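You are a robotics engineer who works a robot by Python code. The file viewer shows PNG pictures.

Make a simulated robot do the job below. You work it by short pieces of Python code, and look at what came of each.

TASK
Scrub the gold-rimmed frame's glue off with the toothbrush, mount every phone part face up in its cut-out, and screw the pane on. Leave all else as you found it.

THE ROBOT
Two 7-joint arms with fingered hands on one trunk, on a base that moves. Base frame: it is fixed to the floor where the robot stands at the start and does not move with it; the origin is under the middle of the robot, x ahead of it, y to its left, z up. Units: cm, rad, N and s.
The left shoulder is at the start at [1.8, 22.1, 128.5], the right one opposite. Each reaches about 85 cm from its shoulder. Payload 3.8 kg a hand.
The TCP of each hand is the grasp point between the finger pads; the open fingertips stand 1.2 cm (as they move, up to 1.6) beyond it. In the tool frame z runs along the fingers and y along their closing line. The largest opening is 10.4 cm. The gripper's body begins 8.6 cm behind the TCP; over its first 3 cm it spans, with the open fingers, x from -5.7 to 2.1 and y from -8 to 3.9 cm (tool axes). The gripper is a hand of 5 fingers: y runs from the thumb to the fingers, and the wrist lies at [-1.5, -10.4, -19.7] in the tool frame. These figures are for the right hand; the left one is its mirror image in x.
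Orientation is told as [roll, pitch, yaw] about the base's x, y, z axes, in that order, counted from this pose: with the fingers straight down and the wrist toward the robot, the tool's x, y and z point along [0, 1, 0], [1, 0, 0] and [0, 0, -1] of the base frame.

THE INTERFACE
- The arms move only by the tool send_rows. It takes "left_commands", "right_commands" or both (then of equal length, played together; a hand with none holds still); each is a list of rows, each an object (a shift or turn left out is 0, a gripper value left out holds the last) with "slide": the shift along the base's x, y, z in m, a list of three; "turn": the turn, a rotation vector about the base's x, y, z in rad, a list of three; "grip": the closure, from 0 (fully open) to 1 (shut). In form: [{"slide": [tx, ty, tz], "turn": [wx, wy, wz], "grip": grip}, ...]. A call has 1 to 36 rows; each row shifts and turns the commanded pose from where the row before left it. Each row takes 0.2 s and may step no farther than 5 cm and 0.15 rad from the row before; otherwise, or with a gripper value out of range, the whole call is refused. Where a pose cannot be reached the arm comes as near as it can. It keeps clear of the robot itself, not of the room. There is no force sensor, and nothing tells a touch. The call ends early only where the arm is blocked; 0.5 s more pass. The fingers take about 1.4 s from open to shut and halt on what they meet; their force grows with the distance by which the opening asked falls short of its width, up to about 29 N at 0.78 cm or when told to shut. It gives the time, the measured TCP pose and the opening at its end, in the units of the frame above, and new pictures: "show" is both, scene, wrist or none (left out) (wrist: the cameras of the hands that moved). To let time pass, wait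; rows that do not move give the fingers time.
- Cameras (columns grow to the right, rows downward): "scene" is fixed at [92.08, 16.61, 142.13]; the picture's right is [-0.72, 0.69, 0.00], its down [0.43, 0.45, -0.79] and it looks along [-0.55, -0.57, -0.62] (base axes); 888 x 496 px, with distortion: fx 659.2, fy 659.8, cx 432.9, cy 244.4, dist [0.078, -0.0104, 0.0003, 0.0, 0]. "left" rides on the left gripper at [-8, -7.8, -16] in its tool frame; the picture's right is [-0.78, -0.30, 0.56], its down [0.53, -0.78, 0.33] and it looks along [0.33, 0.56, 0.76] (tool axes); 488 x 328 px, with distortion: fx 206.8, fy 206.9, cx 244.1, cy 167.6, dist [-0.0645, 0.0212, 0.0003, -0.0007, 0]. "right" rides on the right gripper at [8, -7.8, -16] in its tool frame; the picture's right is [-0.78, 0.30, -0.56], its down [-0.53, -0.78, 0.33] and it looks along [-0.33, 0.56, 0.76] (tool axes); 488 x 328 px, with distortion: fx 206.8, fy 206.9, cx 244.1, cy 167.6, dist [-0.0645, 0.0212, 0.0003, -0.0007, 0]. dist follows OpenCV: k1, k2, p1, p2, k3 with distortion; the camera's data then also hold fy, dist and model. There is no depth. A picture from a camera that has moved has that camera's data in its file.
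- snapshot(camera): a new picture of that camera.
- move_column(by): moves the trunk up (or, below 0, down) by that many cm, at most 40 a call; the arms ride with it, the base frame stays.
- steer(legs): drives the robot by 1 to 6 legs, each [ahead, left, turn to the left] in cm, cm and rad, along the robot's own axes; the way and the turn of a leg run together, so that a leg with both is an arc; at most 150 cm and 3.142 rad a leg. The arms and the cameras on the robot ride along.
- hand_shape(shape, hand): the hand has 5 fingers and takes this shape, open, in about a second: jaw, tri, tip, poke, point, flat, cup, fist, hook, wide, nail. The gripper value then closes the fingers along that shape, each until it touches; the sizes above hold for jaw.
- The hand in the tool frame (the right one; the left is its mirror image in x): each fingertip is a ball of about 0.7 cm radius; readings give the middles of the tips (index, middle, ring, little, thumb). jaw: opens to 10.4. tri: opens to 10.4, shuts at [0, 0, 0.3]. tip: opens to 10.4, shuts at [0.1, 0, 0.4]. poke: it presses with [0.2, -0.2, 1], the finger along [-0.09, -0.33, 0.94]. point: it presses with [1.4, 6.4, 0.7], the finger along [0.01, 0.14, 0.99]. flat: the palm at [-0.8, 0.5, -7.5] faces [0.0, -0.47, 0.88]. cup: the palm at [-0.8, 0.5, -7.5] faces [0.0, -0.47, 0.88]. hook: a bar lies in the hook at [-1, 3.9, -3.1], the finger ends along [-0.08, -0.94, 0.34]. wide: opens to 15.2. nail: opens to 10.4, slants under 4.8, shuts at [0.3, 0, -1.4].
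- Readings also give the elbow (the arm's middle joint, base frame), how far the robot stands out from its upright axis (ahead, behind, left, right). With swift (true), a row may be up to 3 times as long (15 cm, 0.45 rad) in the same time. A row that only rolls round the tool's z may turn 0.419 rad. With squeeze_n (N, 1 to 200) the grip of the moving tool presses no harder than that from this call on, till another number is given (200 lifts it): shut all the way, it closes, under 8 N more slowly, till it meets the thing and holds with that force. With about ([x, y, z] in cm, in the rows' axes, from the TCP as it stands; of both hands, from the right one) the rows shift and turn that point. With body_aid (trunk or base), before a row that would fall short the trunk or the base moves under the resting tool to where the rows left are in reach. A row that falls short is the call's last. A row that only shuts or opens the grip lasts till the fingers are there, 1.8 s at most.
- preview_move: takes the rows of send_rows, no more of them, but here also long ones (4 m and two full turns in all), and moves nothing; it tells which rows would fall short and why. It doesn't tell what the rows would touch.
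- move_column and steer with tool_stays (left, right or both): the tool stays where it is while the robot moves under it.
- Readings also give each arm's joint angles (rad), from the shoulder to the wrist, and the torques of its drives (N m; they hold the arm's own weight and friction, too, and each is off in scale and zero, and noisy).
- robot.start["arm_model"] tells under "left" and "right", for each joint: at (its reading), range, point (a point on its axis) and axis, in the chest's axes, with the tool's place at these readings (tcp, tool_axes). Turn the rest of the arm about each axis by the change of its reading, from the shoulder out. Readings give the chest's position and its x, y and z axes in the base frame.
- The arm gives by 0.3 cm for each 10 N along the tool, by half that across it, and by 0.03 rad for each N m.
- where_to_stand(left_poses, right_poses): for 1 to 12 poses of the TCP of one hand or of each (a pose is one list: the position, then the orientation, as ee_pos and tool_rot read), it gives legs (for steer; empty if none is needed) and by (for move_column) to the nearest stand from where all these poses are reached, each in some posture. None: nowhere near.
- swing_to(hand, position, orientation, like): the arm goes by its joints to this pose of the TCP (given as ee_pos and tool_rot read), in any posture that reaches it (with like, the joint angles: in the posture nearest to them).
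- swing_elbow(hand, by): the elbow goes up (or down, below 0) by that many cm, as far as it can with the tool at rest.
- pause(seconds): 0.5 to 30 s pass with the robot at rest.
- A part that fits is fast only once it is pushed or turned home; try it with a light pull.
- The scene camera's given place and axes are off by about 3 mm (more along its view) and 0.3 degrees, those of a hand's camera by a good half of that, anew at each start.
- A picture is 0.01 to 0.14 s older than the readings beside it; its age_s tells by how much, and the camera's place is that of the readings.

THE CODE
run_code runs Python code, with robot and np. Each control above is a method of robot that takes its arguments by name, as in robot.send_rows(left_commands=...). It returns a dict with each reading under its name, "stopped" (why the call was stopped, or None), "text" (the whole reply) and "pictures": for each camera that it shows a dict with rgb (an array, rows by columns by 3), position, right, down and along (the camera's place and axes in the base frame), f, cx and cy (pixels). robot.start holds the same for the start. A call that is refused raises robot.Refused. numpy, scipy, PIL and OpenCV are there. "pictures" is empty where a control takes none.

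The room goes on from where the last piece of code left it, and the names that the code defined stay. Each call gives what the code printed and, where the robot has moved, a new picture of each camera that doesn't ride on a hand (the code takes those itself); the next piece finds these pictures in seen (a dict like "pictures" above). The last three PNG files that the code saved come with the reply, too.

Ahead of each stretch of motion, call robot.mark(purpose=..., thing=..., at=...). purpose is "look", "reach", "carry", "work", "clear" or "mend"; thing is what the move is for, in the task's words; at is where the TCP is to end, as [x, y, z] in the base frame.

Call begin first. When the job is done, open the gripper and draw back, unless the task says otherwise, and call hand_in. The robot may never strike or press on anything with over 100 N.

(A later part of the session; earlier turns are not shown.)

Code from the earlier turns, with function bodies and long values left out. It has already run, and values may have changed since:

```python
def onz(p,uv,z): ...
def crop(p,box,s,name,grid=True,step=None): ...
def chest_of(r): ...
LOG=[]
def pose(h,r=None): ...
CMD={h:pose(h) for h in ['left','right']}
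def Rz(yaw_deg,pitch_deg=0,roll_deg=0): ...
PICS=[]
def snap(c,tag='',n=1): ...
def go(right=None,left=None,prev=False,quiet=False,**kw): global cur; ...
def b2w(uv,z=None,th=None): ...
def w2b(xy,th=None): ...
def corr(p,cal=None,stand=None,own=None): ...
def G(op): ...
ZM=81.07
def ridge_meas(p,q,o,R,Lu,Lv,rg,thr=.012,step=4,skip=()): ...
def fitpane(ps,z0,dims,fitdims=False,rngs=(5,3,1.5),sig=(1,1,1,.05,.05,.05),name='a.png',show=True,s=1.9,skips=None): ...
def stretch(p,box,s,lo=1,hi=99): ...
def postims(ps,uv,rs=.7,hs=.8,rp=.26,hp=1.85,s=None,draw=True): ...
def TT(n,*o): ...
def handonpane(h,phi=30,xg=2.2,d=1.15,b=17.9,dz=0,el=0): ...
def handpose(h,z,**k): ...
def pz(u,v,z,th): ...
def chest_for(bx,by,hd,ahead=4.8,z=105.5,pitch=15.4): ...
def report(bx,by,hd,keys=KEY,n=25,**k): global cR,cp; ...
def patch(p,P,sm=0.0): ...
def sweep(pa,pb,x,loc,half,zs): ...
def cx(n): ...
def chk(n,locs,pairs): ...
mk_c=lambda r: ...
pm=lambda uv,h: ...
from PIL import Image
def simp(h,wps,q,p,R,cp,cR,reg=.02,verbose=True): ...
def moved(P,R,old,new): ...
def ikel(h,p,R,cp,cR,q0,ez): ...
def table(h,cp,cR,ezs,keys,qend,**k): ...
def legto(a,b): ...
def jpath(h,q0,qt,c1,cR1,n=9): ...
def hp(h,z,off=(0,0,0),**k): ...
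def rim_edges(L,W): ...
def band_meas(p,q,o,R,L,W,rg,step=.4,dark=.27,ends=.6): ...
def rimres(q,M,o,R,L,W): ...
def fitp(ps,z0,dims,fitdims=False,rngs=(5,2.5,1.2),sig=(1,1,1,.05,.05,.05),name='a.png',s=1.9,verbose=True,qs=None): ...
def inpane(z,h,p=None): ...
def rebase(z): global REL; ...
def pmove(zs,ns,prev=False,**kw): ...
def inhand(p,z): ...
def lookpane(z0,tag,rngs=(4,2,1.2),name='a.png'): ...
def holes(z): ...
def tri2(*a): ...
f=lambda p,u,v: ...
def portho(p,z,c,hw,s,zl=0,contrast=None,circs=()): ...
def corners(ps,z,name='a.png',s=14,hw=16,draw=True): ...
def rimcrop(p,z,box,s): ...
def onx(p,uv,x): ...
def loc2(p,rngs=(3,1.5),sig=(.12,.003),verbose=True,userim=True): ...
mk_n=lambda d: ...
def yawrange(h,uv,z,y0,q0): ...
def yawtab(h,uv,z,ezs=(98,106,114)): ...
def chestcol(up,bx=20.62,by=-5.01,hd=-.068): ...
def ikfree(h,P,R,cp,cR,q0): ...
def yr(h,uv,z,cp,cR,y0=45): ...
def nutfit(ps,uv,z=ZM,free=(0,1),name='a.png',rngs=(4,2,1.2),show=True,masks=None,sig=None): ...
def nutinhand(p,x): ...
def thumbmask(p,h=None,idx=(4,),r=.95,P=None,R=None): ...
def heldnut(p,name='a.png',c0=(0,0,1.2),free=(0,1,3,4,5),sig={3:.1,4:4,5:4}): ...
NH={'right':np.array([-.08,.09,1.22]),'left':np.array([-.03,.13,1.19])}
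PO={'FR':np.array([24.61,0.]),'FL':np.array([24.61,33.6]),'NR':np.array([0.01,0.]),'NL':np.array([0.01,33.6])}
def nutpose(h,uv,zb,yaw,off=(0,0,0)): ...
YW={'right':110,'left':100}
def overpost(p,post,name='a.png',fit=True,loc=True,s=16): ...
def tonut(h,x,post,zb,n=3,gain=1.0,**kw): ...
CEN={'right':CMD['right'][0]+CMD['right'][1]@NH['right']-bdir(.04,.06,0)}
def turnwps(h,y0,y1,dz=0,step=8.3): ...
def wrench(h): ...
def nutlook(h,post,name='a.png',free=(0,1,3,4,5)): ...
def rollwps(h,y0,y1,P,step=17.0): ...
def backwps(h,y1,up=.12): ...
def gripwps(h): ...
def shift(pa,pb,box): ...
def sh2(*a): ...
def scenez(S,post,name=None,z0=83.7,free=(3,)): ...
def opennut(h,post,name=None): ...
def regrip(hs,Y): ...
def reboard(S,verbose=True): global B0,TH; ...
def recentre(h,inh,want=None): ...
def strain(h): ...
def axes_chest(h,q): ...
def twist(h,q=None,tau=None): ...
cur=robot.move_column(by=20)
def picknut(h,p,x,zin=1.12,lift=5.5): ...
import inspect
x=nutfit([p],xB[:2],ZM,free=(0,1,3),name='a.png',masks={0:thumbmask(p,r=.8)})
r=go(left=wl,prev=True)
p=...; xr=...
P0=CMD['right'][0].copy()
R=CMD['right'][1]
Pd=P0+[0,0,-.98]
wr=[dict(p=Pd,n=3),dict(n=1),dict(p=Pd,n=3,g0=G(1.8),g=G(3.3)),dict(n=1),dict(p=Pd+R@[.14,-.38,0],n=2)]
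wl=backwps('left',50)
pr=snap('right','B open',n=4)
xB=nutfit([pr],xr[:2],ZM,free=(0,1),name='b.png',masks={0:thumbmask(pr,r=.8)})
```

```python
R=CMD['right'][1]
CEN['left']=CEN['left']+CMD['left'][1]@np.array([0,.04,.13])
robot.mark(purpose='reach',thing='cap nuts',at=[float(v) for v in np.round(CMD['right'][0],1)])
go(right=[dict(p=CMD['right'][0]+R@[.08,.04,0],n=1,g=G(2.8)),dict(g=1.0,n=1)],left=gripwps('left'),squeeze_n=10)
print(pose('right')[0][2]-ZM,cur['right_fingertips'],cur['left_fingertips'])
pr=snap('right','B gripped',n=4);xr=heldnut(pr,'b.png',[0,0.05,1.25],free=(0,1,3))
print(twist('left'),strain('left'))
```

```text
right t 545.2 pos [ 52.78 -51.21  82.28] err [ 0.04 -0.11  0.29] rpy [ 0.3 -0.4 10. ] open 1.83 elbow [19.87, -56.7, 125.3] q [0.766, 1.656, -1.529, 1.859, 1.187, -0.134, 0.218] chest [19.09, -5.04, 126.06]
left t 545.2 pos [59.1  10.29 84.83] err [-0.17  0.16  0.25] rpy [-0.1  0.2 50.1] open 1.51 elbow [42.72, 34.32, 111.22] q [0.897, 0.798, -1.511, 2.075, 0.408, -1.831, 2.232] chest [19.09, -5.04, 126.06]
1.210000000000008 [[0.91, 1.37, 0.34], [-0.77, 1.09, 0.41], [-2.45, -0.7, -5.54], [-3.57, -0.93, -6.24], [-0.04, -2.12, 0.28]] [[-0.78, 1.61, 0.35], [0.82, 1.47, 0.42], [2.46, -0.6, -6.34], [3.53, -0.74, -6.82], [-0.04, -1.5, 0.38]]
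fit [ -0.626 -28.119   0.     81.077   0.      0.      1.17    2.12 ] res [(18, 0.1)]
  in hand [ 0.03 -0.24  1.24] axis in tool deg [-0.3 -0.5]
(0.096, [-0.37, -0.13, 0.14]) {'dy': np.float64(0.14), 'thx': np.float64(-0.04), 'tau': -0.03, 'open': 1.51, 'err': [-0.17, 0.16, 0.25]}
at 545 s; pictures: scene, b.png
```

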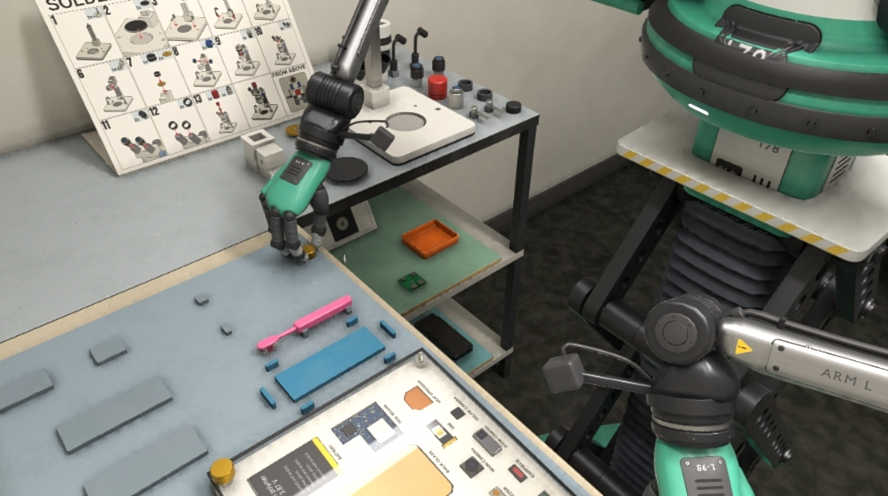

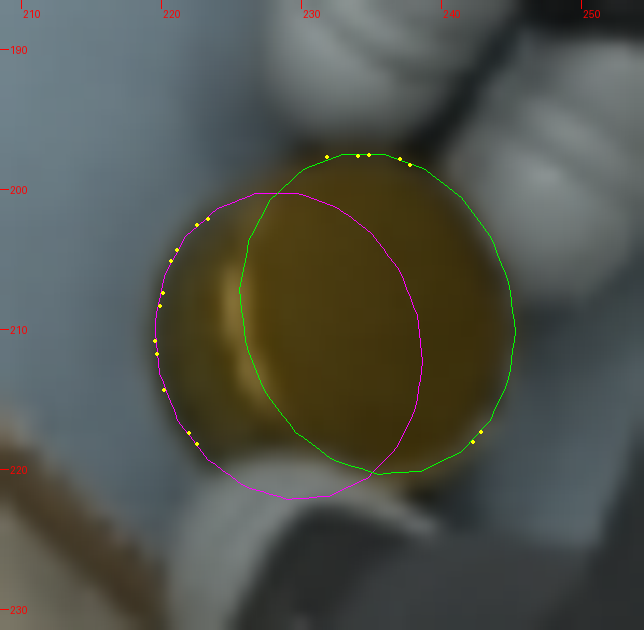

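```python
robot.mark(purpose='work',thing='cap nut on the near left post',at=[float(v) for v in np.round(CEN['left']+[0,0,1.1],1)])
wl=turnwps('left',50,-210,dz=-.07)
go(left=wl,right=[dict(g=1.0,n=2)])
xl,p=nutlook('left','NL')
print(twist('left'),strain('left'))
print(cur['right_fingertips'])
pr=snap('right','B gripped',n=4);xr=heldnut(pr,'b.png',[0,-.15,1.25],free=(0,1,3))
```

```text
right t 552.3 pos [ 52.91 -51.1   82.23] err [ 0.17 -0.    0.24] rpy [ 0.3 -0.4 10. ] open 1.2 elbow [19.86, -56.6, 125.54] q [0.768, 1.648, -1.532, 1.854, 1.166, -0.134, 0.237] chest [18.96, -5.03, 126.35]
left t 552.3 pos [59.32 10.14 84.79] err [-0.07  0.02  0.28] rpy [ -0.5   0.2 149.9] open 1.29 elbow [51.47, 27.09, 120.55] q [1.454, 0.527, -1.991, 1.48, 1.78, -1.628, -2.66] chest [18.96, -5.03, 126.35]
loc left 89 15 res 0.06 0.07 [ 0.02 -0.13  0.17] [ 0.02 -0.    0.13]
fit [ 0.045 33.588  0.    83.694  0.532 -0.508  1.17   2.12 ] res [(22, 0.12)]
  in hand [-0.05  0.13  1.08] axis in tool deg [-0.3 -0. ]
  off [ 0.03 -0.01] tcp z 84.77 ([12.93, -0.17, 5.2, 1.84, 0.66, -0.82, 0.07], [[-0.82, 1.11, 0.35], [0.95, 1.27, 0.24], [0.04, -1.25, 0.14]])
(-0.037, [-1.03, 0.13, -0.18]) {'dy': np.float64(-0.16), 'thx': np.float64(0.04), 'tau': 0.07, 'open': 1.29, 'err': [-0.07, 0.02, 0.28]}
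[[0.89, 1.11, 0.41], [-0.89, 0.84, 0.26], [-2.64, -0.34, -6.56], [-3.67, -0.62, -7.11], [0.05, -1.3, 0.2]]
fit [ -0.521 -27.942   0.     81.056   0.      0.      1.17    2.12 ] res [(4, 0.06)]
  in hand [ 0.04 -0.17  1.26] axis in tool deg [-0.2 -0.5]
at 552 s; pictures: scene, a.png, b.png
```

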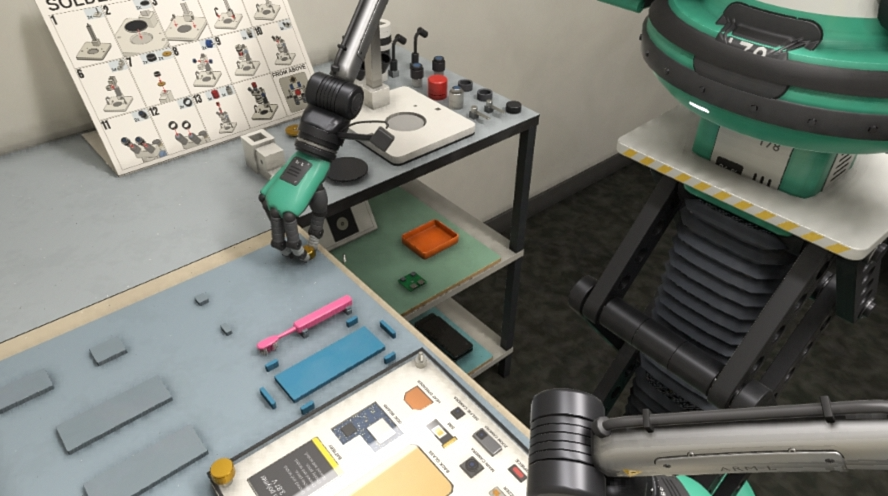

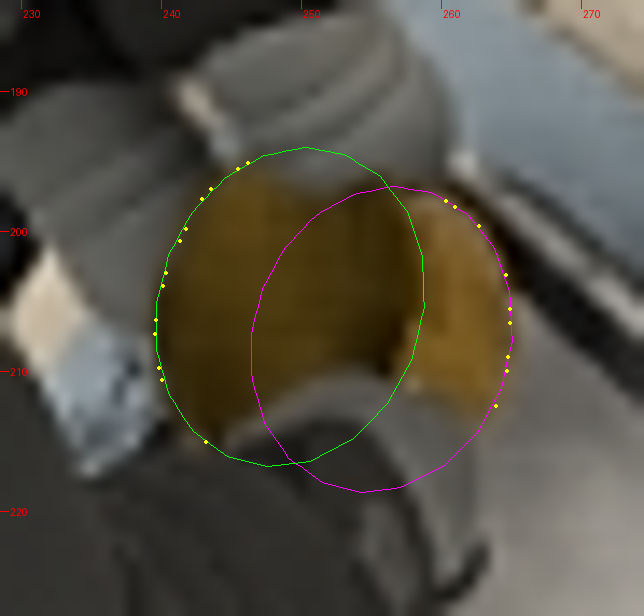

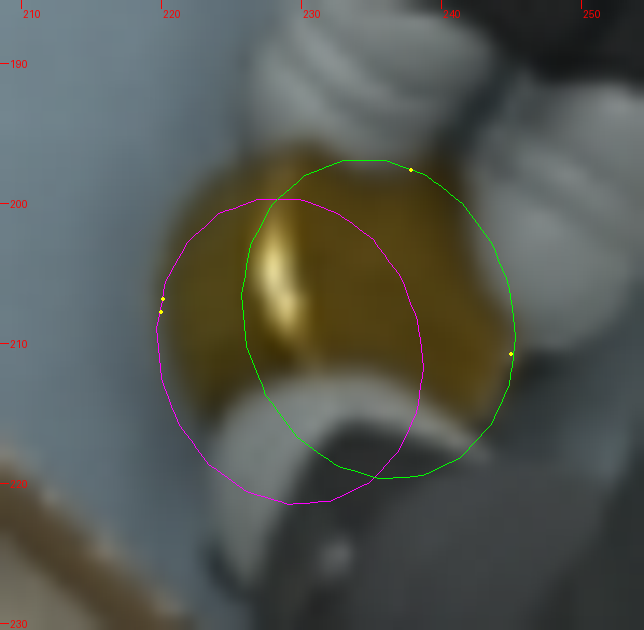

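```python
S=snap('scene','s',n=4)
im1=crop(pr,(200,175,270,240),10,'/tmp/x.bmp')
im2=crop(S,(280,228,330,274),14,'/tmp/x.bmp')
m=Image.new('RGB',(1400,650));m.paste(im1,(0,0));m.paste(im2,(700,0));m.save('a.png')
print(wrench('right'),twist('right'))
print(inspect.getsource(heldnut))
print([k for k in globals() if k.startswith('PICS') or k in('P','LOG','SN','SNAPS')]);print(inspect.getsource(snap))
```

```text
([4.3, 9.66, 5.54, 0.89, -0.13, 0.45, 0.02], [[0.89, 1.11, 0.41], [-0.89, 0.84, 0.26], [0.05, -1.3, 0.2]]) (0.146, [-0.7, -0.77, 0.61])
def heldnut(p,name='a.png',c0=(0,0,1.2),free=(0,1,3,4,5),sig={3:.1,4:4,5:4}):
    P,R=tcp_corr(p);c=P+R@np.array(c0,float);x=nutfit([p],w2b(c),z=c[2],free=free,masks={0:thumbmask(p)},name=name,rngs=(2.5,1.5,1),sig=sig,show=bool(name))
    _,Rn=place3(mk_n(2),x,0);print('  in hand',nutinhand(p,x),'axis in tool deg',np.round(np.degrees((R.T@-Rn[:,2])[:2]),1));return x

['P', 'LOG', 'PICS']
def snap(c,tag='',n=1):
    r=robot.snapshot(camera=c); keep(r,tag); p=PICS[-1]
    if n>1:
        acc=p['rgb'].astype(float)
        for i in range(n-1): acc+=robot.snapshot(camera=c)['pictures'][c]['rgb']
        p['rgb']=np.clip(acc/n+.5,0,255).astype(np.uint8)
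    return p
at 552 s; pictures: a.png
```

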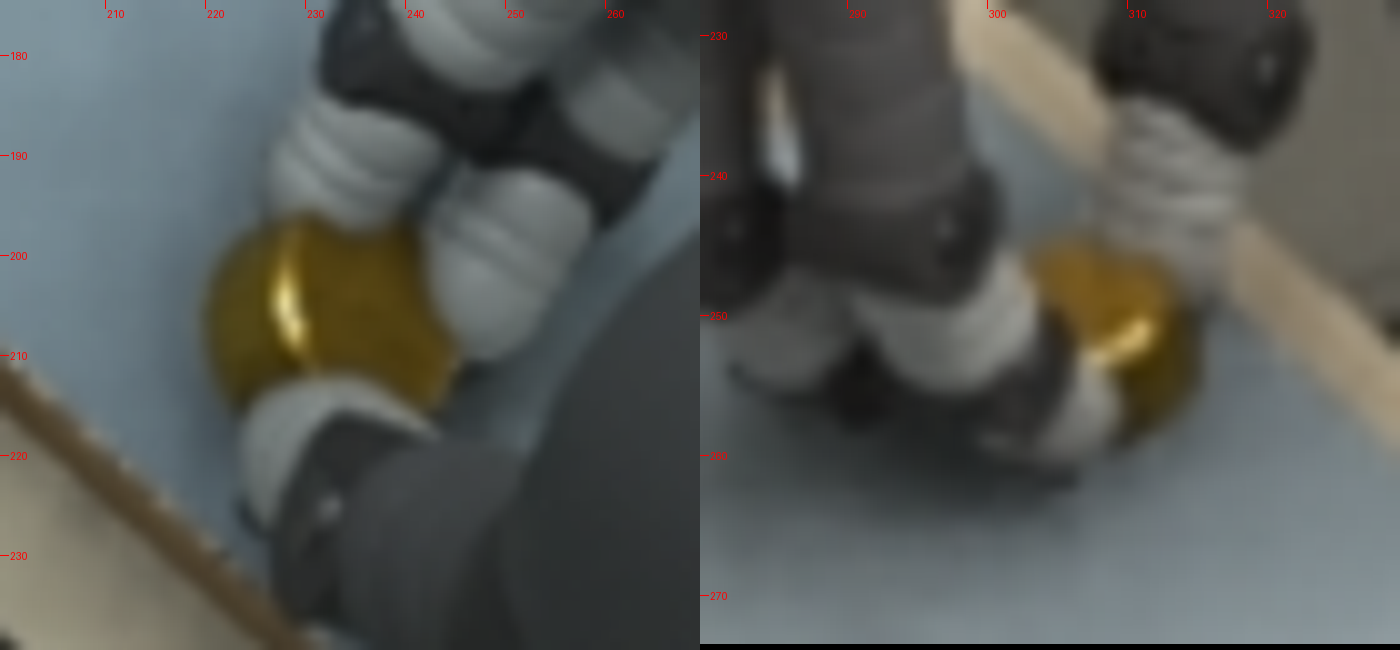

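```python
print(type(LOG),len(LOG),type(LOG[-1]) if LOG else None)
for i,p in enumerate(PICS[-140:]):
    if p['cam']!='scene':
        print(len(PICS)-140+i,p['cam'],p.get('tag'),np.round(p['tcp'][0],2) if 'tcp' in p else None,[k for k in p.keys() if k not in ('rgb','position','right','down','along','f','cx','cy','cam','tag','tcp')] if i==139 else '', p.get('tips') if 'tips' in p else '')
```

```text
0.36]
 [ 0.93  2.4   0.35]
 [ 2.53 -0.73 -5.54]
 [ 3.74 -0.83 -6.12]
 [ 0.   -2.78  0.29]]
363 right nutC [ 83.12 -56.36  82.27]  [[ 0.92  2.23  0.42]
 [-0.89  2.18  0.46]
 [-2.48 -0.69 -5.58]
 [-3.61 -0.75 -6.14]
 [-0.04 -2.31  0.24]]
364 left nutD [ 87.62 -10.68  82.27]  [[-0.75  2.18  0.43]
 [ 0.84  2.16  0.43]
 [ 2.53 -0.73 -5.54]
 [ 3.72 -0.86 -6.23]
 [-0.01 -2.15  0.32]]
365 right nutC held [ 83.01 -56.45  86.57]  [[ 0.87  1.37  0.4 ]
 [-0.88  1.4   0.39]
 [-2.5  -0.44 -6.46]
 [-3.69 -0.48 -7.19]
 [-0.02 -1.53  0.28]]
366 left nutD held [ 87.56 -10.97  87.01]  [[-0.89  1.52  0.43]
 [ 0.93  1.32  0.4 ]
 [ 2.49 -0.49 -6.5 ]
 [ 3.72 -0.61 -7.1 ]
 [-0.04 -1.47  0.23]]
368 right over FR [ 81.15 -25.05  86.61]  [[ 0.77  1.36  0.44]
 [-0.88  1.4   0.39]
 [-2.49 -0.44 -6.47]
 [-3.69 -0.48 -7.19]
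 [-0.02 -1.53  0.28]]
369 left over FL [83.51  8.51 86.8 ]  [[-0.87  1.33  0.33]
 [ 0.87  1.26  0.29]
 [ 2.49 -0.41 -6.5 ]
 [ 3.72 -0.61 -7.1 ]
 [-0.04 -1.47  0.23]]
370 right FR low [ 80.92 -25.19  85.73]  [[ 0.77  1.36  0.44]
 [-0.88  1.4   0.39]
 [-2.49 -0.44 -6.47]
 [-3.69 -0.48 -7.19]
 [-0.02 -1.53  0.28]]
371 right FR on [ 80.92 -25.16  85.31]  [[ 0.77  1.36  0.44]
 [-0.88  1.4   0.39]
 [-2.49 -0.44 -6.47]
 [-3.69 -0.48 -7.19]
 [-0.02 -1.53  0.28]]
372 right FR on2 [ 81.04 -25.04  84.94]  [[ 0.77  1.36  0.44]
 [-0.88  1.4   0.39]
 [-2.49 -0.44 -6.47]
 [-3.69 -0.48 -7.19]
 [-0.02 -1.53  0.28]]
373 right FR on3 [ 80.96 -25.12  84.89]  [[ 0.86  1.32  0.33]
 [-0.81  1.31  0.47]
 [-2.49 -0.44 -6.47]
 [-3.69 -0.48 -7.19]
 [-0.02 -1.53  0.28]]
374 right FR turn [ 80.95 -24.89  84.74]  [[ 0.81  1.22  0.29]
 [-0.85  1.41  0.44]
 [-2.49 -0.44 -6.47]
 [-3.69 -0.48 -7.19]
 [-0.02 -1.52  0.21]]
376 right FR turn [ 81.09 -24.87  84.73]  [[ 0.81  1.22  0.29]
 [-0.85  1.41  0.44]
 [-2.49 -0.44 -6.47]
 [-3.69 -0.48 -7.19]
 [-0.02 -1.52  0.21]]
378 right FR turn [ 81.19 -24.87  84.9 ]  [[ 0.89  1.43  0.4 ]
 [-0.85  1.41  0.44]
 [-2.49 -0.44 -6.47]
 [-3.69 -0.48 -7.19]
 [ 0.09 -1.55  0.12]]
379 right FR 215 open [ 80.99 -25.05  84.81]  [[ 0.8   1.95  0.4 ]
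 [-0.95  1.84  0.38]
 [-2.46 -0.72 -5.52]
 [-3.67 -0.82 -6.25]
 [ 0.02 -1.95  0.22]]
381 left FL low [83.49  8.41 85.67]  [[-0.85  1.43  0.28]
 [ 0.89  1.28  0.39]
 [ 2.49 -0.41 -6.5 ]
 [ 3.72 -0.61 -7.1 ]
 [-0.07 -1.42  0.28]]
382 right FR 430 [ 81.16 -24.87  84.82]  [[ 0.9   1.26  0.34]
 [-0.92  1.45  0.41]
 [-2.52 -0.44 -6.57]
 [-3.69 -0.52 -7.11]
 [-0.01 -1.54  0.36]]
383 right FR 430 open [ 80.9  -25.14  84.77]  [[ 0.78  1.9   0.43]
 [-0.8   1.97  0.44]
 [-2.39 -0.78 -5.54]
 [-3.75 -0.71 -6.21]
 [-0.02 -2.    0.29]]
384 left FL turn [83.5   8.5  84.85]  [[-0.85  1.43  0.28]
 [ 0.94  1.26  0.34]
 [ 2.49 -0.41 -6.5 ]
 [ 3.72 -0.61 -7.1 ]
 [-0.01 -1.63  0.41]]
386 left FL turn [83.49  8.59 84.69]  [[-0.85  1.43  0.28]
 [ 1.06  1.3   0.28]
 [ 2.49 -0.41 -6.5 ]
 [ 3.72 -0.61 -7.1 ]
 [ 0.07 -1.51  0.34]]
387 right FR open [ 81.18 -25.21  84.69]  [[ 0.84  1.88  0.37]
 [-0.83  1.98  0.38]
 [-2.49 -0.69 -5.57]
 [-3.67 -0.78 -6.2 ]
 [-0.03 -1.9   0.34]]
388 left FL open [83.48  8.31 84.65]  [[-0.91  1.95  0.37]
 [ 0.95  1.94  0.39]
 [ 2.49 -0.7  -5.45]
 [ 3.57 -0.8  -6.21]
 [ 0.02 -2.11  0.25]]
390 left FL turn [83.44  8.61 84.55]  [[-0.88  1.44  0.39]
 [ 0.74  1.51  0.41]
 [ 2.61 -0.49 -6.58]
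 [ 3.69 -0.58 -7.17]
 [ 0.02 -1.45  0.28]]
392 left FL turn [83.64  8.68 84.62]  [[-0.84  1.43  0.28]
 [ 0.86  1.5   0.25]
 [ 2.52 -0.45 -6.52]
 [ 3.69 -0.48 -7.16]
 [ 0.   -1.45  0.19]]
393 right FR 1075 [ 81.27 -24.81  84.75]  [[ 0.81  1.5   0.24]
 [-0.95  1.52  0.29]
 [-2.51 -0.39 -6.63]
 [-3.65 -0.6  -7.07]
 [ 0.03 -1.4   0.26]]
394 right FR open [ 80.99 -25.11  84.8 ]  [[ 0.94  1.92  0.4 ]
 [-0.9   1.89  0.35]
 [-2.43 -0.68 -5.52]
 [-3.58 -0.83 -6.19]
 [ 0.   -2.06  0.31]]
395 left FL open [83.46  8.08 84.81]  [[-0.84  1.93  0.43]
 [ 0.77  1.93  0.42]
 [ 2.48 -0.77 -5.51]
 [ 3.58 -0.88 -6.19]
 [ 0.07 -1.97  0.3 ]]
397 left FL turn [83.56  8.55 84.49]  [[-0.74  1.05  0.34]
 [ 0.92  1.21  0.28]
 [ 2.63 -0.44 -6.58]
 [ 3.6  -0.5  -7.07]
 [ 0.02 -1.13  0.21]]
399 right FR open [ 80.83 -24.78  84.81]  [[ 0.8   2.08  0.39]
 [-0.92  1.89  0.39]
 [-2.51 -0.72 -5.56]
 [-3.63 -0.78 -6.17]
 [-0.07 -2.13  0.3 ]]
400 right x [ 80.83 -24.78  84.81]  [[ 0.8   2.08  0.39]
 [-0.92  1.89  0.39]
 [-2.51 -0.72 -5.56]
 [-3.63 -0.78 -6.17]
 [-0.07 -2.13  0.3 ]]
402 left FL open [83.48  8.28 84.72]  [[-0.9   2.02  0.46]
 [ 0.92  2.09  0.48]
 [ 2.51 -0.65 -5.56]
 [ 3.57 -0.81 -6.18]
 [ 0.04 -2.21  0.43]]
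403 right FR snug [ 81.03 -24.85  85.05]  [[ 0.55 -0.71 -0.19]
 [-0.93 -0.9  -0.49]
 [-2.64 -0.38 -6.64]
 [-3.67 -0.5  -7.1 ]
 [-0.08  1.89 -1.01]]
405 right after FR [ 80.93 -25.13  88.28]  [[ 0.87  2.29  0.35]
 [-0.9   2.43  0.47]
 [-2.58 -0.63 -5.52]
 [-3.68 -0.71 -6.22]
 [-0.01 -1.69  0.21]]
406 left FL open [83.57  8.07 84.71]  [[-0.89  1.89  0.41]
 [ 0.77  1.88  0.46]
 [ 2.54 -0.74 -5.56]
 [ 3.57 -0.81 -6.18]
 [ 0.02 -2.11  0.29]]
407 left FL 910 [83.77  7.79 84.55]  [[-0.83  1.19  0.43]
 [ 0.84  1.41  0.33]
 [ 2.48 -0.44 -6.43]
 [ 3.72 -0.64 -6.99]
 [ 0.17 -1.61  0.16]]
409 left after FL [83.54  8.04 87.14]  [[-0.82  2.57  0.45]
 [ 0.73  2.52  0.35]
 [ 2.43 -0.75 -5.57]
 [ 3.6  -0.79 -6.27]
 [-0.01 -2.65  0.25]]
410 right nutA [ 61.66 -43.67  85.25]  [[ 0.93  2.48  0.47]
 [-0.9   2.54  0.33]
 [-2.58 -0.63 -5.52]
 [-3.68 -0.71 -6.22]
 [ 0.03 -2.8   0.17]]
411 right nutA held [ 61.45 -43.56  87.67]  [[ 0.91  1.42  0.42]
 [-0.95  1.28  0.36]
 [-2.45 -0.65 -6.3 ]
 [-3.62 -0.74 -6.74]
 [ 0.08 -1.68  0.27]]
412 right over NL [59.2   9.99 86.85]  [[ 0.91  1.42  0.42]
 [-0.95  1.28  0.36]
 [-2.52 -0.4  -6.71]
 [-3.72 -0.58 -7.08]
 [ 0.08 -1.68  0.27]]
413 right NL over [59.29 10.08 85.7 ]  [[ 0.91  1.42  0.42]
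 [-0.95  1.28  0.36]
 [-2.52 -0.4  -6.71]
 [-3.72 -0.58 -7.08]
 [ 0.08 -1.68  0.27]]
414 right NL on [59.35 10.22 84.93]  [[ 0.88  1.4   0.32]
 [-0.95  1.28  0.36]
 [-2.52 -0.4  -6.71]
 [-3.72 -0.58 -7.08]
 [ 0.08 -1.68  0.27]]
415 right NL turn [59.32 10.23 84.89]  [[ 0.94  1.29  0.31]
 [-1.    1.27  0.37]
 [-2.52 -0.4  -6.71]
 [-3.74 -0.53 -7.01]
 [ 0.08 -1.68  0.27]]
416 left NL hover [59.   10.12 87.4 ]  [[-0.82  2.57  0.45]
 [ 0.73  2.52  0.35]
 [ 2.43 -0.75 -5.57]
 [ 3.6  -0.79 -6.27]
 [-0.01 -2.65  0.25]]
417 right B hover [ 53.5  -51.33  85.51]  [[ 0.93  2.5   0.35]
 [-0.97  2.55  0.4 ]
 [-2.52 -0.75 -5.44]
 [-3.64 -0.96 -6.21]
 [ 0.01 -2.6   0.26]]
418 left NL turn [59.08 10.31 84.71]  [[-0.87  1.4   0.56]
 [ 0.86  1.18  0.42]
 [ 2.55 -0.63 -5.67]
 [ 3.68 -0.83 -6.35]
 [-0.05 -1.72  0.34]]
419 right B gripped [ 53.55 -51.28  82.22]  [[ 0.84  2.09  0.4 ]
 [-0.84  1.12  0.43]
 [-2.48 -0.65 -5.6 ]
 [-3.59 -0.83 -6.22]
 [ 0.01 -2.27  0.27]]
420 right B gripped [ 53.55 -51.28  82.22]  [[ 0.84  2.09  0.4 ]
 [-0.84  1.12  0.43]
 [-2.48 -0.65 -5.6 ]
 [-3.59 -0.83 -6.22]
 [ 0.01 -2.27  0.27]]
421 right B gripped [ 53.19 -51.27  82.31]  [[ 0.83  1.56  0.37]
 [-1.    0.93  0.37]
 [-2.55 -0.66 -6.32]
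 [-3.63 -0.67 -6.87]
 [ 0.06 -1.97  0.21]]
422 left NL turn [59.27 10.08 84.85]  [[-0.91  1.36  0.46]
 [ 0.93  1.2   0.38]
 [ 2.34 -0.44 -6.57]
 [ 3.73 -0.52 -7.11]
 [-0.07 -1.6   0.34]]
423 right B lifted [ 53.3  -51.27  83.21]  [[ 0.83  1.56  0.37]
 [-0.84  0.88  0.46]
 [-2.55 -0.5  -6.27]
 [-3.6  -0.55 -7.01]
 [ 0.03 -1.99  0.34]]
424 right B open [ 52.77 -51.21  82.28]  [[ 0.9   2.31  0.32]
 [-0.79  2.41  0.39]
 [-2.55 -0.74 -5.63]
 [-3.72 -0.84 -6.24]
 [-0.05 -2.48  0.3 ]]
425 left NL open [58.93 10.21 84.79]  [[-0.95  1.92  0.37]
 [ 0.85  1.87  0.49]
 [ 2.47 -0.69 -5.62]
 [ 3.72 -0.8  -6.27]
 [-0.08 -2.02  0.25]]
426 right B gripped [ 52.78 -51.21  82.28]  [[ 0.91  1.37  0.34]
 [-0.77  1.09  0.41]
 [-2.45 -0.7  -5.54]
 [-3.57 -0.93 -6.24]
 [-0.04 -2.12  0.28]]
427 left NL turn [59.32 10.14 84.79]  [[-0.82  1.11  0.35]
 [ 0.95  1.27  0.24]
 [ 2.45 -0.38 -6.65]
 [ 3.66 -0.58 -6.97]
 [ 0.04 -1.25  0.14]]
428 right B gripped [ 52.91 -51.1   82.23]  [[ 0.89  1.11  0.41]
 [-0.89  0.84  0.26]
 [-2.64 -0.34 -6.56]
 [-3.67 -0.62 -7.11]
 [ 0.05 -1.3   0.2 ]]
at 552 s; pictures: none, as the robot has not moved
```

```python
robot.mark(purpose='mend',thing='last cap nut',at=[float(v) for v in np.round(CMD['right'][0],1)])
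P0=CMD['right'][0].copy()
go(right=[dict(p=P0+[0,0,.05],n=4,g0=G(1.4),g=G(3.3))],left=backwps('left',50))
pr=snap('right','B open',n=4)
xB=nutfit([pr],xr[:2],ZM,free=(0,1),name='b.png',masks={0:thumbmask(pr,r=.8)});print(nutinhand(pr,xB),cur['right_fingertips'])
xB2=nutfit([pr],xr[:2],ZM,free=(0,1,3),show=False,masks={0:thumbmask(pr,r=.8)});print(nutinhand(pr,xB2))
xl,pl=opennut('left','NL','a.png')
```

```text
right t 558.6 pos [ 52.89 -51.15  82.32] err [ 0.15 -0.05  0.28] rpy [ 0.3 -0.4 10. ] open 3.25 elbow [19.57, -56.74, 125.67] q [0.768, 1.653, -1.529, 1.859, 1.178, -0.136, 0.227] chest [18.92, -5.12, 125.97]
left t 558.6 pos [59.18 10.11 84.86] err [-0.09 -0.02  0.35] rpy [-0.2  0.1 49.9] open 2.45 elbow [42.65, 34.4, 111.1] q [0.874, 0.798, -1.487, 2.073, 0.394, -1.829, 2.215] chest [18.92, -5.12, 125.97]
fit [ -0.512 -27.611   0.     81.07    0.      0.      1.17    2.12 ] res [(29, 0.07)]
[ 0.37 -0.02  1.26] [[0.87, 2.25, 0.37], [-0.93, 2.34, 0.38], [-2.44, -0.76, -5.5], [-3.65, -0.77, -6.27], [0.0, -2.42, 0.27]]
fit [ -0.495 -27.623   0.     81.029   0.      0.      1.17    2.12 ] res [(26, 0.08)]
[ 0.35 -0.    1.3 ]
loc left 151 74 res 0.08 0.06 [-0.17  0.02  0.12] [0.11 0.03 0.1 ]
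fit [ 0.01 33.6   0.   83.64  0.    0.    1.17  2.12] res [(17, 0.11)]
  in hand [0.01 0.12 1.26] ([8.92, 0.73, 5.59, 4.1, -0.74, -0.2, 0.03], [[-0.82, 1.75, 0.31], [0.87, 1.75, 0.33], [-0.07, -1.62, 0.28]])
at 559 s; pictures: scene, b.png, a.png
```

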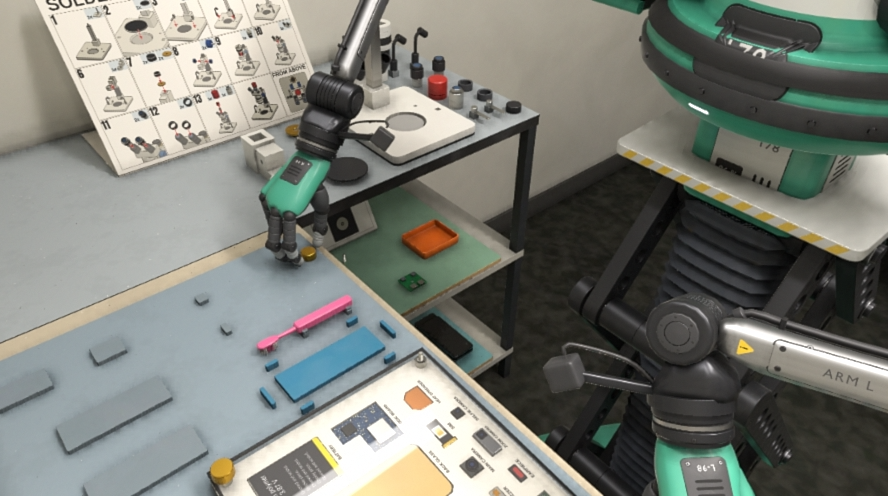

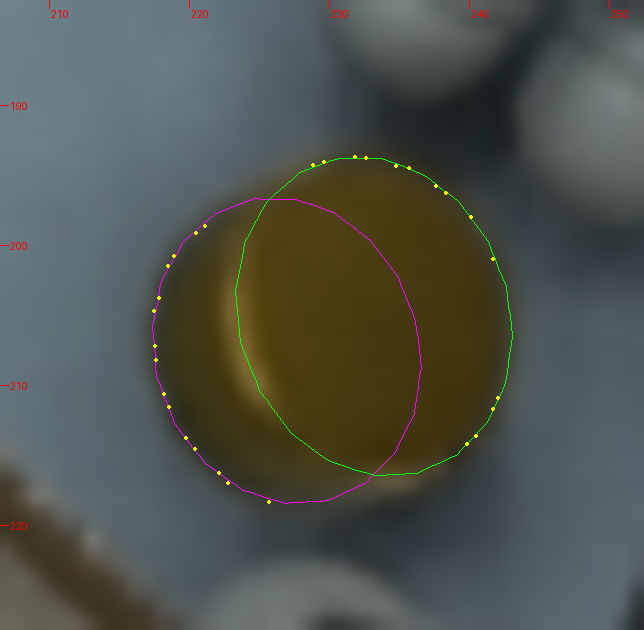

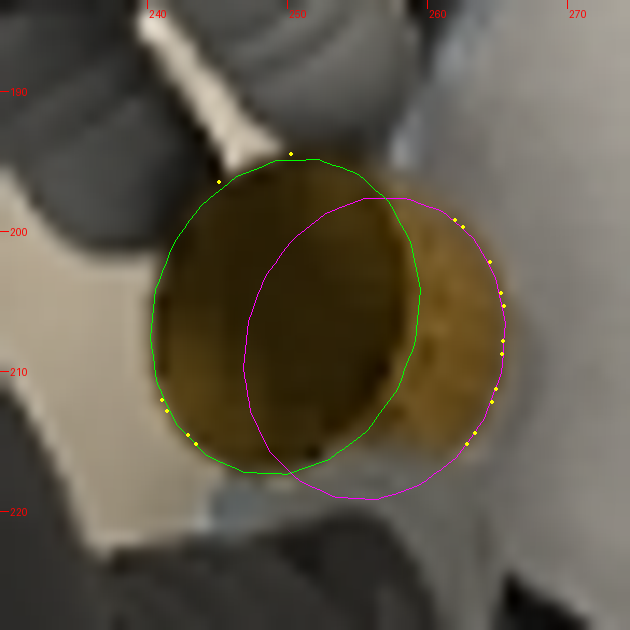

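```python
R=CMD['right'][1];P0=CMD['right'][0].copy()
robot.mark(purpose='reach',thing='last cap nut',at=[float(v) for v in np.round(P0+R@[.39,-.04,.07],1)])
go(right=[dict(p=P0+R@[.39,-.04,.07],n=2,g=G(3.0))])
pr=snap('right','B open',n=4)
xB=nutfit([pr],xB[:2],ZM,free=(0,1),show=False,masks={0:thumbmask(pr,r=.8)});inh=nutinhand(pr,xB);print(inh,cur['right_fingertips'])
if np.hypot(*inh[:2])<.17 and 1.12<inh[2]<1.27:
    go(right=[dict(g=1.0,n=1)],squeeze_n=10)
    print(pose('right')[0][2]-ZM,cur['right_fingertips'])
    pr=snap('right','B gripped',n=4);xr=heldnut(pr,'b.png',[0,0,1.2],free=(0,1,3))
```

```text
right t 559.6 pos [ 52.82 -50.74  82.31] err [ 0.19 -0.02  0.34] rpy [ 0.3 -0.4 10. ] open 3.15 elbow [19.57, -56.74, 125.67] q [0.782, 1.653, -1.546, 1.869, 1.091, -0.14, 0.312] chest [18.92, -5.1, 125.97]
fit [ -0.549 -27.485   0.     81.07    0.      0.      1.17    2.12 ] res [(28, 0.06)]
[-0.05 -0.04  1.19] [[0.85, 2.21, 0.41], [-0.82, 2.18, 0.38], [-2.44, -0.76, -5.5], [-3.61, -0.82, -6.19], [-0.02, -2.24, 0.31]]
right t 561.1 pos [ 52.79 -50.77  82.29] err [ 0.16 -0.05  0.32] rpy [ 0.3 -0.4 10. ] open 1.64 elbow [19.57, -56.74, 125.67] q [0.782, 1.653, -1.546, 1.869, 1.091, -0.14, 0.312] chest [18.92, -5.1, 125.97]
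1.220000000000013 [[0.89, 1.3, 0.42], [-0.9, 1.36, 0.32], [-2.54, -0.79, -6.02], [-3.54, -0.75, -6.59], [0.04, -1.62, 0.24]]
fit [ -0.555 -27.598   0.     81.015   0.      0.      1.17    2.12 ] res [(23, 0.08)]
  in hand [-0.14 -0.04  1.21] axis in tool deg [-0.3 -0.4]
at 561 s; pictures: scene, b.png
```

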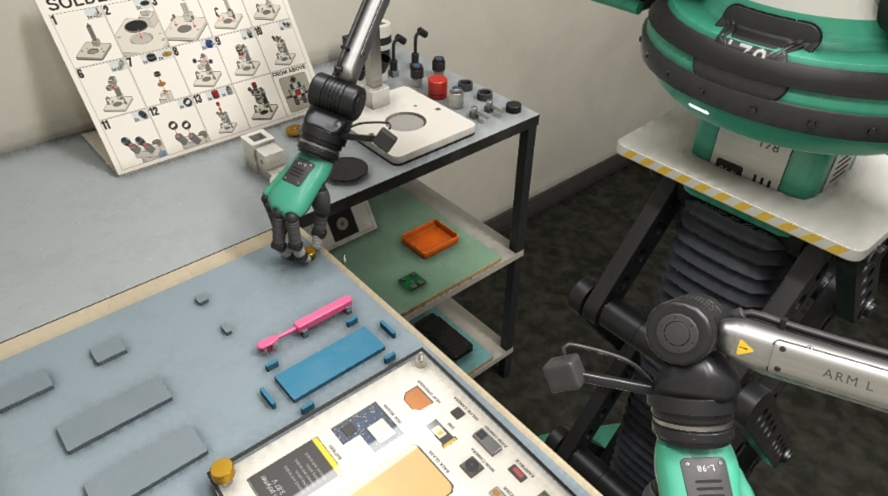

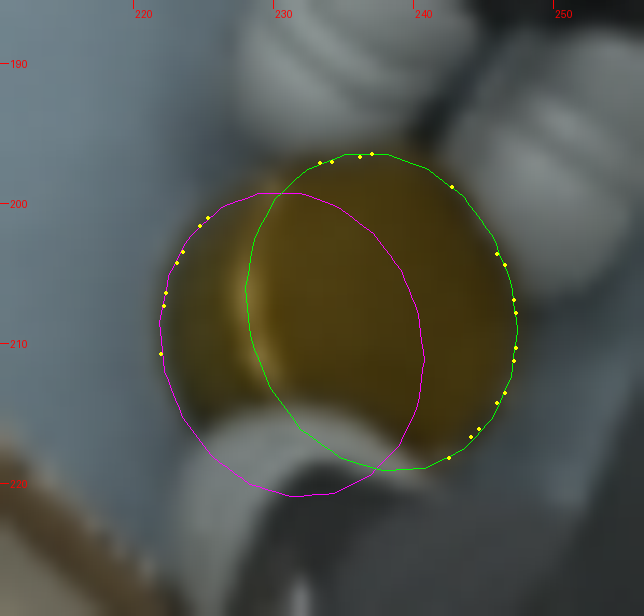

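```python
P0=CMD['right'][0].copy()
robot.mark(purpose='carry',thing='last cap nut',at=[float(v) for v in np.round(b2w(PO['NR'],86.7),1)])
go(right=[dict(p=P0+[0,0,1.0],n=2),dict(p=P0+[0,0,5],n=3)])
pr=snap('right','B held',n=4);xr=heldnut(pr,'b.png',[-.1,0,1.2]);print(cur['right_fingertips'])
NH['right']=nutinhand(pr,xr)
hN=nutpose('right',PO['NR'],85.3,205)
P1=CMD['right'][0].copy()
wr=[dict(p=P1+(hN['p']+[0,0,2]-P1)*s+[0,0,1.5*np.sin(np.pi*s)],R=Rz(10+195*s),n=6) for s in (.25,.5,.75,1)]+[dict(p=hN['p'],n=3)]
q,out=simp('right',wr+[dict(p=b2w(PO['NR'],84.7),R=Rz(y)) for y in (205,150,100,50,0,-55)],np.array(cur['right_joint angles']),*CMD['right'],*chest_of(cur))
r=go(right=wr,prev=True)
```

```text
right t 562.7 pos [ 52.63 -50.66  87.23] err [-0.    0.06  0.26] rpy [ 0.3 -0.4 10. ] open 1.63 elbow [17.77, -56.4, 128.64] q [0.768, 1.775, -1.436, 1.986, 1.328, -0.218, 0.117] chest [18.92, -5.1, 125.97]
fit [ -0.398 -27.731   0.     86.058  -2.116   0.462   1.17    2.12 ] res [(23, 0.1)]
  in hand [-0.17 -0.03  1.24] axis in tool deg [-2.1 -1.3]
[[0.89, 1.3, 0.42], [-0.9, 1.36, 0.32], [-2.49, -0.56, -6.46], [-3.69, -0.58, -7.13], [0.02, -1.64, 0.2]]
right [ -0.5 -20.8] 88.4 [ 0.99  1.6  -1.48  1.85  2.16 -0.71 -1.29] e 0.00 margin 0.55 elbow [ 21. -57. 125.] wrist [ -4. -31.] 108
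right [ -0.3 -13.9] 89.3 [ 1.09  1.28 -1.44  1.7   2.05 -1.26 -1.73] e 0.00 margin 0.69 elbow [ 29. -55. 121.] wrist [  5. -23.] 109
right [-0.1 -7. ] 89.2 [ 1.21  0.91 -1.51  1.6   1.86 -1.65 -2.13] e 0.00 margin 0.35 elbow [ 38. -50. 118.] wrist [10. -9.] 109
right [ 0.1 -0.2] 88.5 [ 1.26  0.57 -1.62  1.58  1.6  -1.89 -2.58] e 0.00 margin 0.11 elbow [ 45. -42. 117.] wrist [8. 6.] 108
right [ 0.1 -0.2] 86.5 [ 1.23  0.55 -1.64  1.54  1.57 -1.86 -2.6 ] e 0.00 margin 0.14 elbow [ 45. -42. 116.] wrist [8. 6.] 106
right [ 0. -0.] 84.7 [ 1.21  0.53 -1.65  1.5   1.55 -1.83 -2.62] e 0.00 margin 0.17 elbow [ 45. -41. 115.] wrist [8. 7.] 104
right [ 0. -0.] 84.7 [ 1.09  0.73 -1.47  1.51  1.8  -1.53 -1.98] e 0.00 margin 0.20 elbow [ 41. -46. 114.] wrist [10. -3.] 104
right [ 0. -0.] 84.7 [ 0.96  1.01 -1.4   1.77  1.81 -1.   -1.31] e 0.00 margin 0.55 elbow [ 34. -52. 115.] wrist [  4. -10.] 104
right [ 0. -0.] 84.7 [ 0.8   1.2  -1.37  2.09  1.02 -0.59  0.02] e 0.00 margin 0.43 elbow [ 29. -54. 117.] wrist [-5. -9.] 104
right [ 0. -0.] 84.7 [ 0.5   1.05 -1.17  2.24  0.19 -1.16  1.25] e 0.00 margin 0.27 elbow [ 28. -52. 111.] wrist [-10.  -2.] 104
right [ 0. -0.] 84.7 [ 0.43  0.63 -1.05  2.08  0.03 -1.92  1.87] e 0.00 margin 0.08 elbow [ 31. -43. 103.] wrist [-8.  7.] 104
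preview 27 every row is in reach
right fingertips at the last pose, as now bent (base frame): [[55.3, -24.7, 86.5], [54.4, -23.1, 86.6], [55.5, -20.8, 93.3], [55.1, -19.7, 93.8], [57.5, -22.6, 86.6]]
at 563 s; pictures: scene, b.png
```

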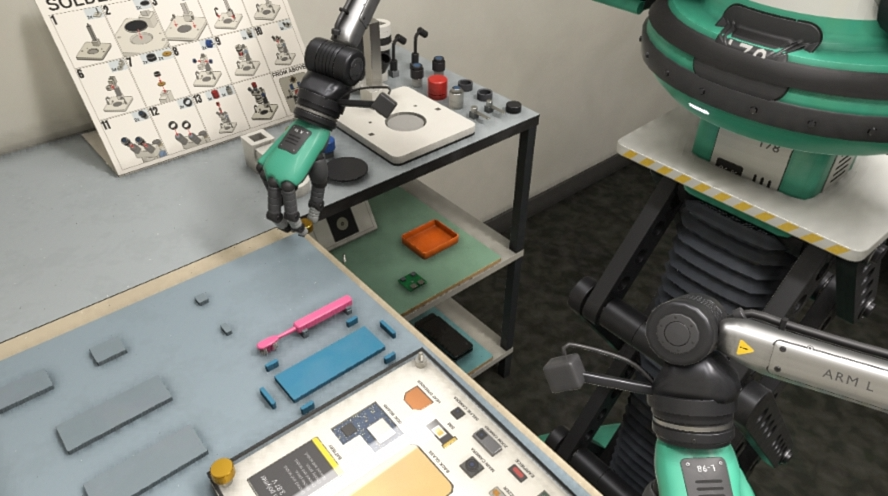

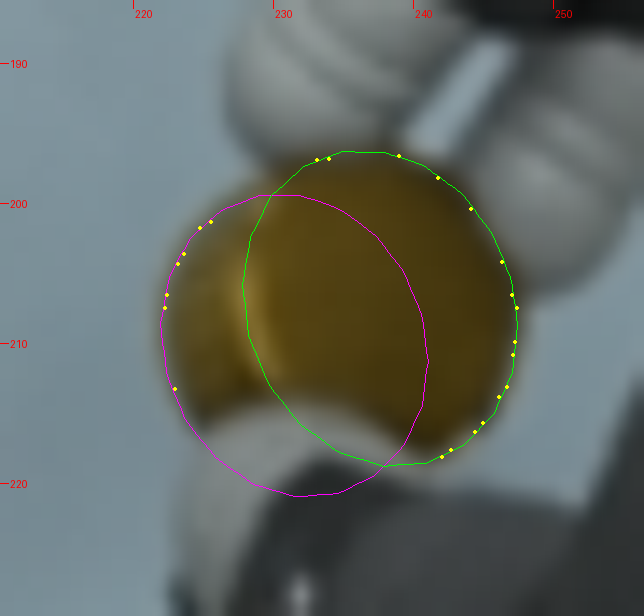

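```python
CEN['left']=CEN['left']+np.array([0,0,-.12])
wl=[dict(p=CEN['left']-Rz(50)@NH['left'],n=2),dict(g=1.0,n=9)]+turnwps('left',50,-50,dz=-.02)
go(right=wr,left=wl,squeeze_n=10)
YW['right']=205
xl,pl=nutlook('left','NL','a.png');print(twist('left'),strain('left'))
pr=snap('right','NR over',n=4);xr,im=overpost(pr,'NR','b.png')
```

```text
right t 568.7 pos [ 56.12 -23.22  86.78] err [0.09 0.25 0.24] rpy [   0.5   -0.3 -155.2] open 0.0 elbow [45.58, -41.71, 117.65] q [1.326, 0.541, -1.752, 1.541, 1.653, -1.805, -2.595] chest [18.97, -5.01, 126.07]
left t 568.7 pos [59.28 10.29 84.78] err [-0.02  0.04  0.41] rpy [  0.1  -0.1 -50. ] open 1.02 elbow [37.23, 42.84, 120.63] q [1.264, 1.25, -1.887, 2.098, 0.857, -0.457, 0.368] chest [18.97, -5.01, 126.07]
loc left 337 93 res 0.11 0.05 [0.04 0.03 0.19] [-0.05 -0.03  0.07]
fit [-0.036 33.618  0.    83.723 -1.219 -0.196  1.17   2.12 ] res [(16, 0.11)]
  in hand [-0.07  0.03  1.07] axis in tool deg [-0.7  0.9]
  off [-0.05  0.02] tcp z 84.80 ([6.74, 0.84, 5.03, 4.23, 0.1, 0.41, -0.06], [[-0.8, 1.32, 0.33], [0.86, 1.18, 0.47], [-0.11, -1.32, 0.34]])
(0.172, [-0.26, -0.34, 0.33]) {'dy': np.float64(0.14), 'thx': np.float64(-0.11), 'tau': -0.06, 'open': 1.02, 'err': [-0.02, 0.04, 0.41]}
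loc right 56 22 res 0.05 0.18 [ 0.09 -0.12  0.3 ] [-0.04  0.03 -0.01]
fit [ 0.184 -0.021  0.    85.816  0.     0.     1.17   2.12 ] res [(0, None)]
  in hand [-0.17 -0.03  1.24] axis in tool deg [-0.4 -0.4]
  nut - post [ 0.17 -0.02] bottom z 85.82
at 569 s; pictures: scene, a.png, b.png
```

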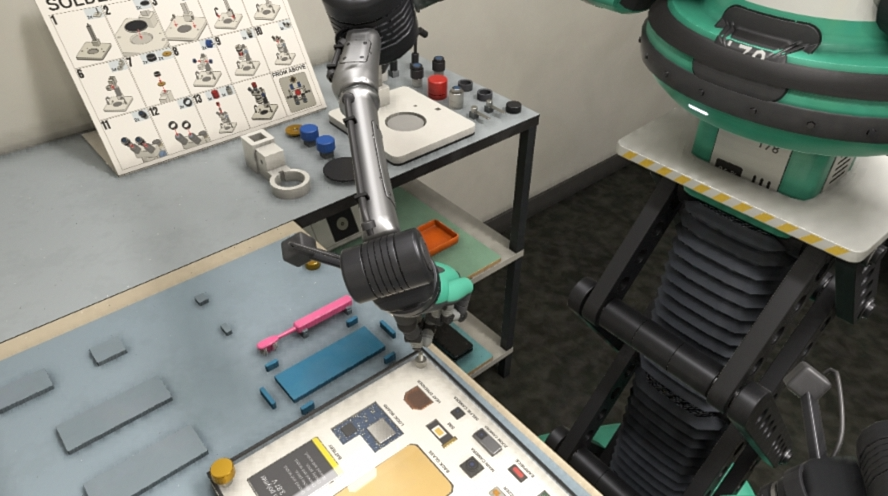

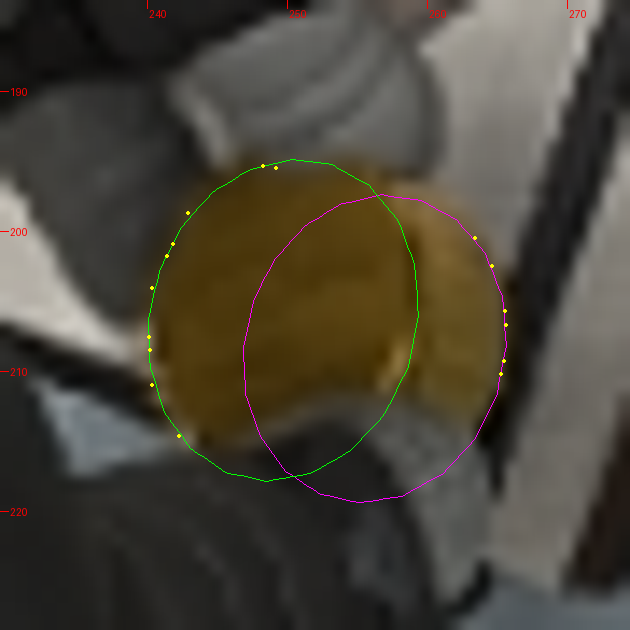

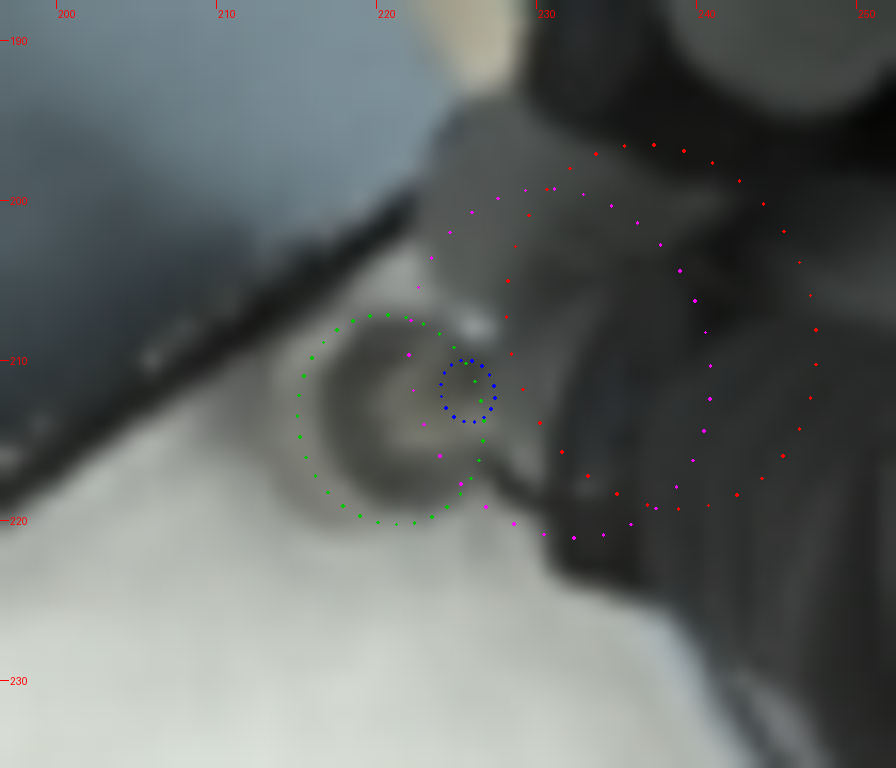

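```python
S=snap('scene','s',n=6)
im2=crop(S,(290,242,336,286),14,'/tmp/x.bmp')
Image.fromarray(pr['rgb']).resize((976,656),Image.BICUBIC).save('b.png')
im2.save('a.png')
print(w2b(onz(corr(S),np.array([[312,264]]),ZM+.6)), cur['right_fingertips'])
```

```text
[  0.329 -25.157] [[0.83, 0.33, 0.37], [-0.85, 0.2, 0.34], [-2.49, -0.39, -6.43], [-3.75, -0.56, -7.01], [0.0, -0.5, 0.19]]
at 569 s; pictures: b.png, a.png
```

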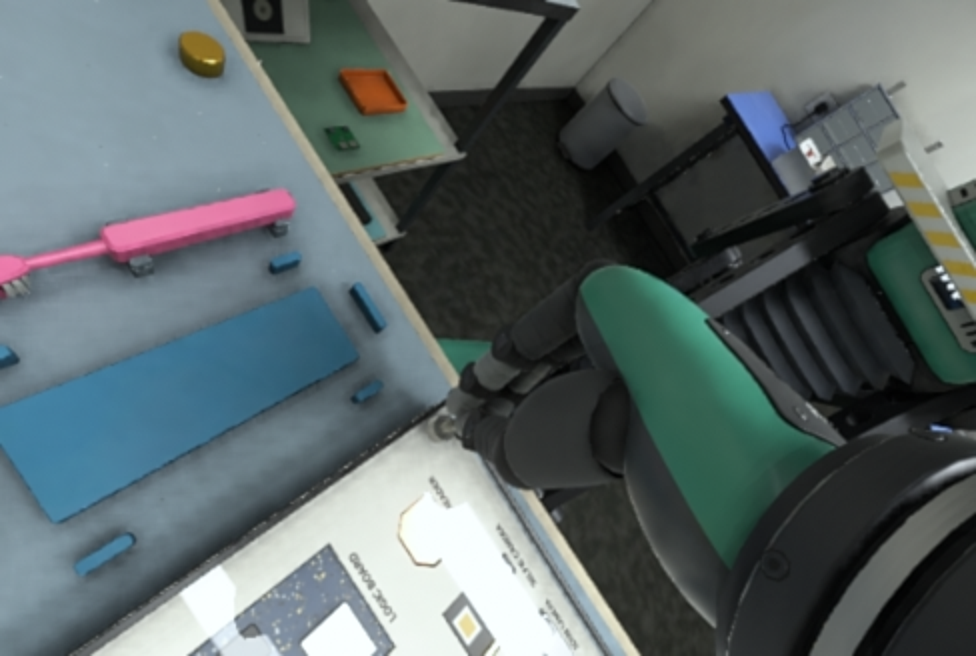

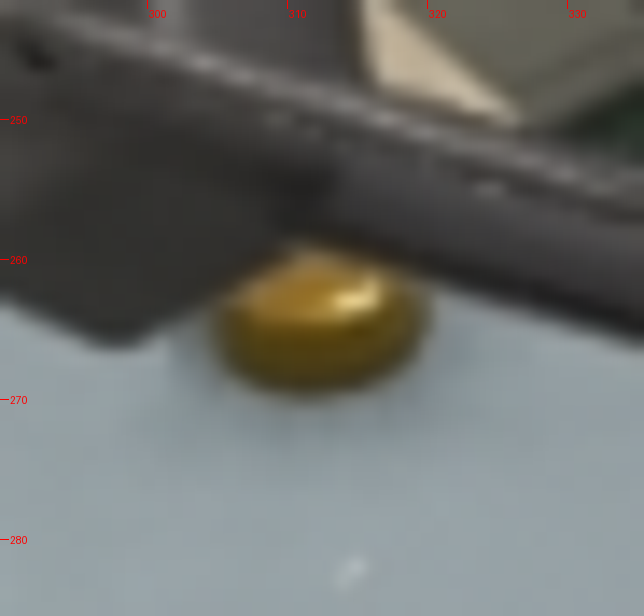

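```python
crop(pr,(82,10,122,46),16,'a.png')
c=onz(corr(pr),np.array([[101,27.2]]),ZM+.6);print(w2b(c))
xB=nutfit([pr,S],[0.3,-25.2],ZM,free=(0,1),name='b.png')
```

```text
[ -0.094 -25.9  ]
fit [  0.035 -25.675   0.     81.07    0.      0.      1.17    2.12 ] res [(5, 0.08), (13, 0.03)]
at 569 s; pictures: a.png, b.png
```

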